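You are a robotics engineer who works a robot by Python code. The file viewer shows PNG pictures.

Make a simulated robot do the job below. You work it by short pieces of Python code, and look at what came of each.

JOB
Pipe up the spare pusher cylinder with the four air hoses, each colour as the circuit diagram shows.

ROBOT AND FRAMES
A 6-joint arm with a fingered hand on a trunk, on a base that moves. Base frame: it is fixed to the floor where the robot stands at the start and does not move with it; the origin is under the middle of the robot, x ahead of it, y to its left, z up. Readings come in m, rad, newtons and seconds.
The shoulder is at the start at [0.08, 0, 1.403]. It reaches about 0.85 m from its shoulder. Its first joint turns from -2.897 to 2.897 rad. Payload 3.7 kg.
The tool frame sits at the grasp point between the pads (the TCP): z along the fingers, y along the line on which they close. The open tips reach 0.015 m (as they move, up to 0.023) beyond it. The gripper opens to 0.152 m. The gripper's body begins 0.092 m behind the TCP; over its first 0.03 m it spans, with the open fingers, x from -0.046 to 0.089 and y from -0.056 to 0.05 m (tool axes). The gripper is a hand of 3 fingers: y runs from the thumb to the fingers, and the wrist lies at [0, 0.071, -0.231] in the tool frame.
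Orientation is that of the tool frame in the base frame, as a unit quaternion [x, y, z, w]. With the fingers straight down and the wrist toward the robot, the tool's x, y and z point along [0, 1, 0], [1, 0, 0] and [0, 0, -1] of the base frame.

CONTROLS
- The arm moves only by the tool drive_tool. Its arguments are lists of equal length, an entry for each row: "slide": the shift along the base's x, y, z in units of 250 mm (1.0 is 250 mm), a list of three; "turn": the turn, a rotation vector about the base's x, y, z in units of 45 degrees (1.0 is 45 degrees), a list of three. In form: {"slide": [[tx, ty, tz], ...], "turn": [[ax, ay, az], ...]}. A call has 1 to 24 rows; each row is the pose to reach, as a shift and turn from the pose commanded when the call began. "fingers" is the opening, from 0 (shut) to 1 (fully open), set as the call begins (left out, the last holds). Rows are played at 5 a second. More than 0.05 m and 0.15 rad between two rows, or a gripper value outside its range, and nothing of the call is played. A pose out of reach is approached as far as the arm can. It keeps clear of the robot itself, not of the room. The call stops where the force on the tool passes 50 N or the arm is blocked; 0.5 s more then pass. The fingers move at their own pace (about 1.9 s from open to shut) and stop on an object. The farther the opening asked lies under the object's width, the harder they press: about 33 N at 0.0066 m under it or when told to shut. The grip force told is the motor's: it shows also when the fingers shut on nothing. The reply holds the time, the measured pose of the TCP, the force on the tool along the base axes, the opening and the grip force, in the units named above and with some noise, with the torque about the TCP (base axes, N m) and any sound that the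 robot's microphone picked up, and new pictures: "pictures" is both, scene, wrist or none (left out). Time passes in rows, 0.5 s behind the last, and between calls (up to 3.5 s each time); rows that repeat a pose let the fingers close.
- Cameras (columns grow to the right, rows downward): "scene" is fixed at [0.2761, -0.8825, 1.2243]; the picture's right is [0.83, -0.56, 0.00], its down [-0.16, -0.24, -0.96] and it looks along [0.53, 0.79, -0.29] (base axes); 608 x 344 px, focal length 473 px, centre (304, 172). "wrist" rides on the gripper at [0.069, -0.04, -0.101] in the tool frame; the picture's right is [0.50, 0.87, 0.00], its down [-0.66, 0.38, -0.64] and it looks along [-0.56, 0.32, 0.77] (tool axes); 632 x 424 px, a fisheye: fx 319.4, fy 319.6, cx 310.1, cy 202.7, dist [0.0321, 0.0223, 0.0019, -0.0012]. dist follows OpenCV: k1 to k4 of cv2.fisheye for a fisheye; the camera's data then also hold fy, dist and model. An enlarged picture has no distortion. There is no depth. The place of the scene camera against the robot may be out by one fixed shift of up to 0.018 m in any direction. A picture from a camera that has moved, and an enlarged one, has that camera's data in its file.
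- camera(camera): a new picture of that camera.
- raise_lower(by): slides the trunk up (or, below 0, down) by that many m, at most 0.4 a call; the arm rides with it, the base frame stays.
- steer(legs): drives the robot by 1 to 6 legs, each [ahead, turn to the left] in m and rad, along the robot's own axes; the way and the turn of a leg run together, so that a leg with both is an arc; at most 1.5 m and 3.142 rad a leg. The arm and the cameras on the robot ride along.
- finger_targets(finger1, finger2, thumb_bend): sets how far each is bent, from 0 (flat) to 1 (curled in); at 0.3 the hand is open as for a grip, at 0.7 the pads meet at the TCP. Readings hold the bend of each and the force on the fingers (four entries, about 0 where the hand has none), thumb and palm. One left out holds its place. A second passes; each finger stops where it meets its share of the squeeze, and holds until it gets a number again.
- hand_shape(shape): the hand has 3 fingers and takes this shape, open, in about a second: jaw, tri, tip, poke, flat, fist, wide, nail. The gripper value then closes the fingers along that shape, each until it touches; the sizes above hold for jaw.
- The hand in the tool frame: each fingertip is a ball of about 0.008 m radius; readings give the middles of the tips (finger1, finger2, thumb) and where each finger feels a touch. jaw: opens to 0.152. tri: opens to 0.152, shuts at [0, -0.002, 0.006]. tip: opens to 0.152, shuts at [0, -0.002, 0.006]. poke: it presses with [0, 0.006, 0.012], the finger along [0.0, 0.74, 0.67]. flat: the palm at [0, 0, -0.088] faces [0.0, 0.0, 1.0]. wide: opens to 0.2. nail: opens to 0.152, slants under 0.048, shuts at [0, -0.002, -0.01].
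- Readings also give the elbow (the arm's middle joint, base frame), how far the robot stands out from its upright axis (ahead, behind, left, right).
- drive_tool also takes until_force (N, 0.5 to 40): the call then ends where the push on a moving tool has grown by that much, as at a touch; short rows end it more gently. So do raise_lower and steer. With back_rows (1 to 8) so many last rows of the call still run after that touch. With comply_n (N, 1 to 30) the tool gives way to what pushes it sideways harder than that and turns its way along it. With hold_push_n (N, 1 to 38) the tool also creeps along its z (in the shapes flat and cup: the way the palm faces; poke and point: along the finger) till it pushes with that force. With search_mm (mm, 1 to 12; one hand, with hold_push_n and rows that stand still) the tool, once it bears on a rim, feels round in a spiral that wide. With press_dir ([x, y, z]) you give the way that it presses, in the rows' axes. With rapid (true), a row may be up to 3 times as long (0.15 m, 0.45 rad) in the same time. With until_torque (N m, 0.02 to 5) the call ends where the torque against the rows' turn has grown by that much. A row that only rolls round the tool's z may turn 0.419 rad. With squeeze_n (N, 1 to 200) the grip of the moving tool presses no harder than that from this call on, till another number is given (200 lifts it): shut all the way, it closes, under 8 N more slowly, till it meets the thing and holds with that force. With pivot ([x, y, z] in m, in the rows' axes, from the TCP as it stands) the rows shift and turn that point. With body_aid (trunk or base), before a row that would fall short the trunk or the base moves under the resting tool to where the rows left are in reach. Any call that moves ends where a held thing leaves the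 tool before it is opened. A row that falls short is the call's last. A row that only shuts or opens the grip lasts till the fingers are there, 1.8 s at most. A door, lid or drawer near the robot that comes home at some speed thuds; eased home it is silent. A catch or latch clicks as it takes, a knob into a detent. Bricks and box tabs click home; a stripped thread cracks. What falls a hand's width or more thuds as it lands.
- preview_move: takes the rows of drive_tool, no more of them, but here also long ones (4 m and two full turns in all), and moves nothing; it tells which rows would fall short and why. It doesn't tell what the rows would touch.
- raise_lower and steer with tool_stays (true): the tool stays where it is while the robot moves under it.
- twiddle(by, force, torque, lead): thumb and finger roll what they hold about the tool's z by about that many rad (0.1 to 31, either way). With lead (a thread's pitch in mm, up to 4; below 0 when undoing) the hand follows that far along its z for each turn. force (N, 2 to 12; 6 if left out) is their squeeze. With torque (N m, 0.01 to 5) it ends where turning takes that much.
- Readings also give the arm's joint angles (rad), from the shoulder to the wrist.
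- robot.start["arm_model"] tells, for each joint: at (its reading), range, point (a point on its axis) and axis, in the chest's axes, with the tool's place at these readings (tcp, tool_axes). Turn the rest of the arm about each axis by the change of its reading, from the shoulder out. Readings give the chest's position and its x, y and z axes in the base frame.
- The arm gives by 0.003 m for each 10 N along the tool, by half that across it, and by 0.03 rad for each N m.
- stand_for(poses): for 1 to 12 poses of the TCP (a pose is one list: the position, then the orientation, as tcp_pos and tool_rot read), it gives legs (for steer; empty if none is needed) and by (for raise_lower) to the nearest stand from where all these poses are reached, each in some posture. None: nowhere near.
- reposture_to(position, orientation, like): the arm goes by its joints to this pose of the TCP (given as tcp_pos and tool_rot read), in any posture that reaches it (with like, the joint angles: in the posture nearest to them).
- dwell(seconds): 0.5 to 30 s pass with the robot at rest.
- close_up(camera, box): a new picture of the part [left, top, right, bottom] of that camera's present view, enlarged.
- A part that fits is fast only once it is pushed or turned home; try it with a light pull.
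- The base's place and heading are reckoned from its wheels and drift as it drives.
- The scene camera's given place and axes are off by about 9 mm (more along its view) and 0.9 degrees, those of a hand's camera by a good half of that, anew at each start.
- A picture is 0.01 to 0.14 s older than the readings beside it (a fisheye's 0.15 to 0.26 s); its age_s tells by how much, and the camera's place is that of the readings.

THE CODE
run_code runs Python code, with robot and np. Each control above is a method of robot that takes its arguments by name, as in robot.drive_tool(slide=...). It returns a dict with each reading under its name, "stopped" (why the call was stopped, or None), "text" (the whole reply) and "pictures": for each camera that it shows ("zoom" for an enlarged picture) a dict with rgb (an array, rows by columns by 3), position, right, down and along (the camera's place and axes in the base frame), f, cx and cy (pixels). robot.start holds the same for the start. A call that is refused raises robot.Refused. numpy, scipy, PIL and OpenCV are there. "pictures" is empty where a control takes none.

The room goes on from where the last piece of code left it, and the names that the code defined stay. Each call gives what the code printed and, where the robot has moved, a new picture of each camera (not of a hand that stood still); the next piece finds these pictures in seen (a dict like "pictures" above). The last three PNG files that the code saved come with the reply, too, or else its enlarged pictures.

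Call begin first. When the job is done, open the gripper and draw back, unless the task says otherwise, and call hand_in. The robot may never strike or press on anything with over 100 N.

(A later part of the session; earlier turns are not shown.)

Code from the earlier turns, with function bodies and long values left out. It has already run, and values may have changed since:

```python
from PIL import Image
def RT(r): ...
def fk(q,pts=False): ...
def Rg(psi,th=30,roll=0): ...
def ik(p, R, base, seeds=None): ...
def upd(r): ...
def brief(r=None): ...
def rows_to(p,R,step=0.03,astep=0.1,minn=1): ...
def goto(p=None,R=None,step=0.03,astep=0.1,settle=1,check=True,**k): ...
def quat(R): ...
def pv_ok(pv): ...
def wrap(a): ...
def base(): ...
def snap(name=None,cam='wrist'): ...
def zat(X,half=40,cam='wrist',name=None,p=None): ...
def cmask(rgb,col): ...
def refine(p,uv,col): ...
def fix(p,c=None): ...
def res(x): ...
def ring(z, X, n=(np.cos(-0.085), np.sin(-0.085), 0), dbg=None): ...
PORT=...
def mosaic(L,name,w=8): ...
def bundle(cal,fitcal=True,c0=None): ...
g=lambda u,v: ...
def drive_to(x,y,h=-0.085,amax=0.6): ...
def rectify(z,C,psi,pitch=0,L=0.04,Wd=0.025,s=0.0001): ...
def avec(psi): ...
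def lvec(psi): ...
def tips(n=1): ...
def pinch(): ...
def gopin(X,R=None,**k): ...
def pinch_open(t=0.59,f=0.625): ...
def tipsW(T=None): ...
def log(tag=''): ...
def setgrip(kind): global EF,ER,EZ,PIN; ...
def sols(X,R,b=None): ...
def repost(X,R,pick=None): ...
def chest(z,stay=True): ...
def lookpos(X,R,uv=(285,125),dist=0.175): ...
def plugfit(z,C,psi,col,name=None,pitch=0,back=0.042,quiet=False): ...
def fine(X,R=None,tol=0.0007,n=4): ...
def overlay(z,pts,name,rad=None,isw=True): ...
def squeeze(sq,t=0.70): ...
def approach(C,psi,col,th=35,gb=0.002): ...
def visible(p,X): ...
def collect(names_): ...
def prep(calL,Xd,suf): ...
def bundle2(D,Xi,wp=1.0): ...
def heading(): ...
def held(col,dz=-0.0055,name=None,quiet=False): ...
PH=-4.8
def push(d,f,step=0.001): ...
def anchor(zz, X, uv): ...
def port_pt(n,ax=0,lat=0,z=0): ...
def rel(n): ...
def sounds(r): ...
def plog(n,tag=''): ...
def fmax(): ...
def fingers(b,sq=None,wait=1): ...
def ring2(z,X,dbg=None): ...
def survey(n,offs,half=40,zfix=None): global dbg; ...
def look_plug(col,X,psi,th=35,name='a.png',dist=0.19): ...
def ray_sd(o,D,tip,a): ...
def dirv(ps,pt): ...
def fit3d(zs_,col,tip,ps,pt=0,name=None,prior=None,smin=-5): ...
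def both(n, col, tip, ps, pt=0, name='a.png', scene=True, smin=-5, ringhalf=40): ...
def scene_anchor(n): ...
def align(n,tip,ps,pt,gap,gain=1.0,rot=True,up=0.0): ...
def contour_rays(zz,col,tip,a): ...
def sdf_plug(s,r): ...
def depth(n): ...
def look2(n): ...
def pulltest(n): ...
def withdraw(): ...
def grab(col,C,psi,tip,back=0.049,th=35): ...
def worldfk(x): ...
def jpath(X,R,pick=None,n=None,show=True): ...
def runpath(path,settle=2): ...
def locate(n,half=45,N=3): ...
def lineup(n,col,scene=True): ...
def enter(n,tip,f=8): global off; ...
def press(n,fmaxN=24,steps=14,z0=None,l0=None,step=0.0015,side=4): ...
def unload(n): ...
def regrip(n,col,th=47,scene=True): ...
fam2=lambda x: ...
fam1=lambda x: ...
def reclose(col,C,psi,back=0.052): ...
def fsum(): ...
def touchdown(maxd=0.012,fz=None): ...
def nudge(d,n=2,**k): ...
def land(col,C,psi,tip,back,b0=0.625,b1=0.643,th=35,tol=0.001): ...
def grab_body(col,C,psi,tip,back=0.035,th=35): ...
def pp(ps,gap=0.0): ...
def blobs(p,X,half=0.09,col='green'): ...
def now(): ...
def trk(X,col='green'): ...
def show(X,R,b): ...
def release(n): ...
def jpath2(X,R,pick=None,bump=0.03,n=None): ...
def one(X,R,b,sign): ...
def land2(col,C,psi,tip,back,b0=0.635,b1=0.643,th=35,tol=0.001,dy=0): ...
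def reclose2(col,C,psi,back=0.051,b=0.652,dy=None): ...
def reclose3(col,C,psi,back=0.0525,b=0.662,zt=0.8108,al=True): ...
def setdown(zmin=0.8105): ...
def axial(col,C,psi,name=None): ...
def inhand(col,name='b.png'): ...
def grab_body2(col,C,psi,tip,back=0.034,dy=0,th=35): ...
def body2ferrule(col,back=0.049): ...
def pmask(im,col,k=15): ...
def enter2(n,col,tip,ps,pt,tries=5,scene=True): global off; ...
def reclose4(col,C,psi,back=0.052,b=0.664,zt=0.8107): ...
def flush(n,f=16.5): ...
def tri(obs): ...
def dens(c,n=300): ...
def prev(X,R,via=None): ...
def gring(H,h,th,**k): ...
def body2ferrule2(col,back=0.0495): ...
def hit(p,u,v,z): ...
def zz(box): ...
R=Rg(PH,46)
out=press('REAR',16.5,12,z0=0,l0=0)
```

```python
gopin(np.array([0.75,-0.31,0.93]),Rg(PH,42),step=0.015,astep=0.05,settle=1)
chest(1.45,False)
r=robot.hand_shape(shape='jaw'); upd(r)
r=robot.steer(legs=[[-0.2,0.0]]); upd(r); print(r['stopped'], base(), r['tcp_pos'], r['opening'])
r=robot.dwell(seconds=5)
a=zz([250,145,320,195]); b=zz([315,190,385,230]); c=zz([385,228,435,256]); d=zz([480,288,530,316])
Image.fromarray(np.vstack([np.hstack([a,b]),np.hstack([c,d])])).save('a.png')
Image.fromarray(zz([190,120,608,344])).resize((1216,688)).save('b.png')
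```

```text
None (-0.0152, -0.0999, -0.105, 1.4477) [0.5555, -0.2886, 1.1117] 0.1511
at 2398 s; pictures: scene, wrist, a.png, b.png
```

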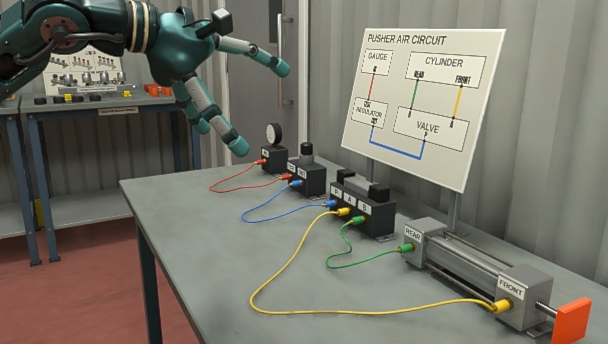

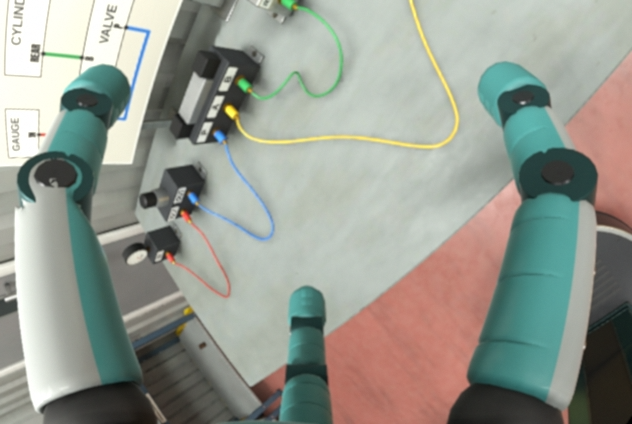

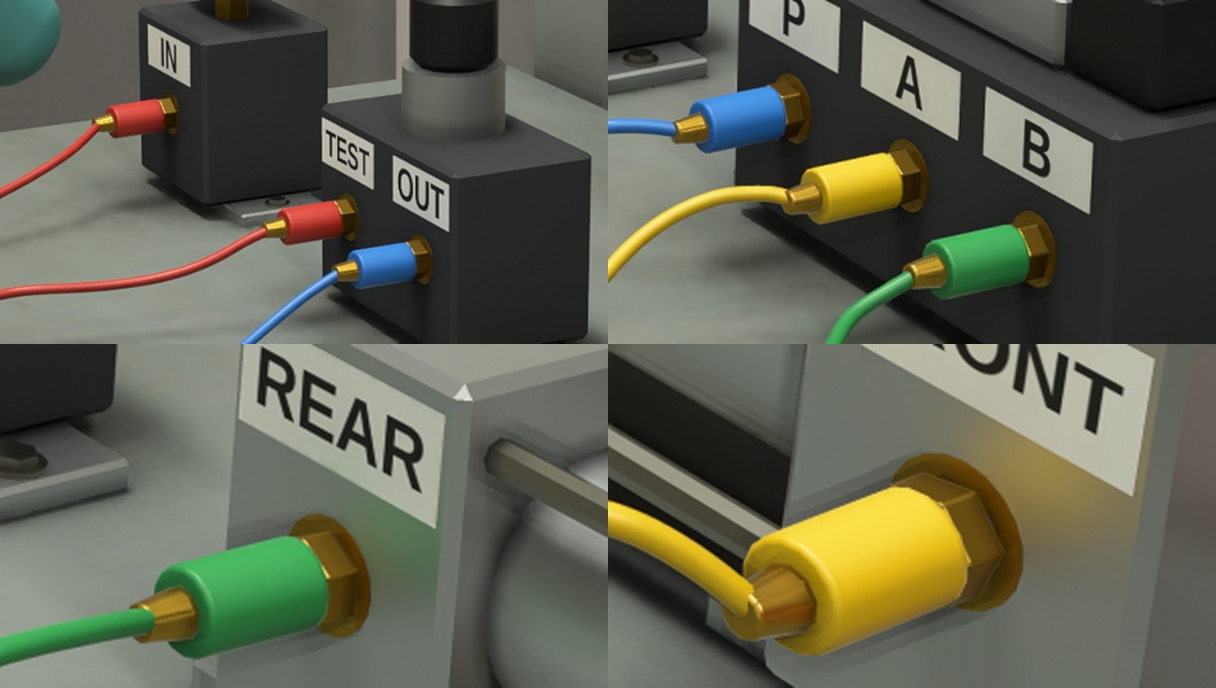

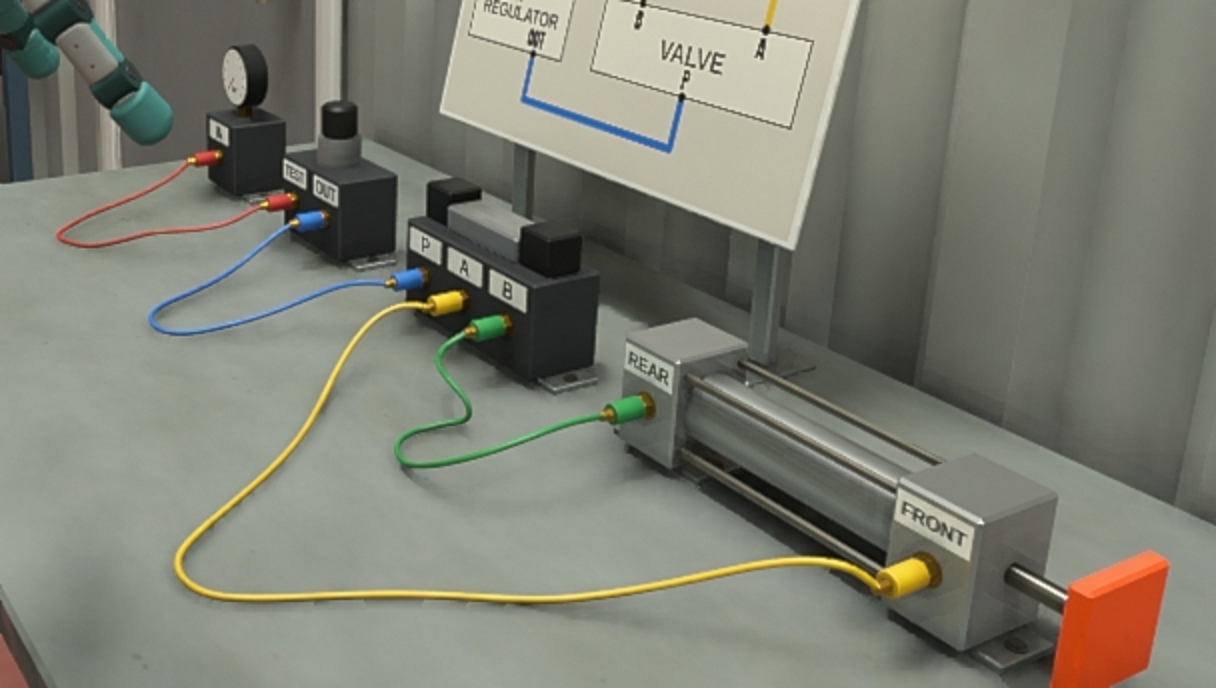

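Request:
hand_in()

```text
Handed in.
```

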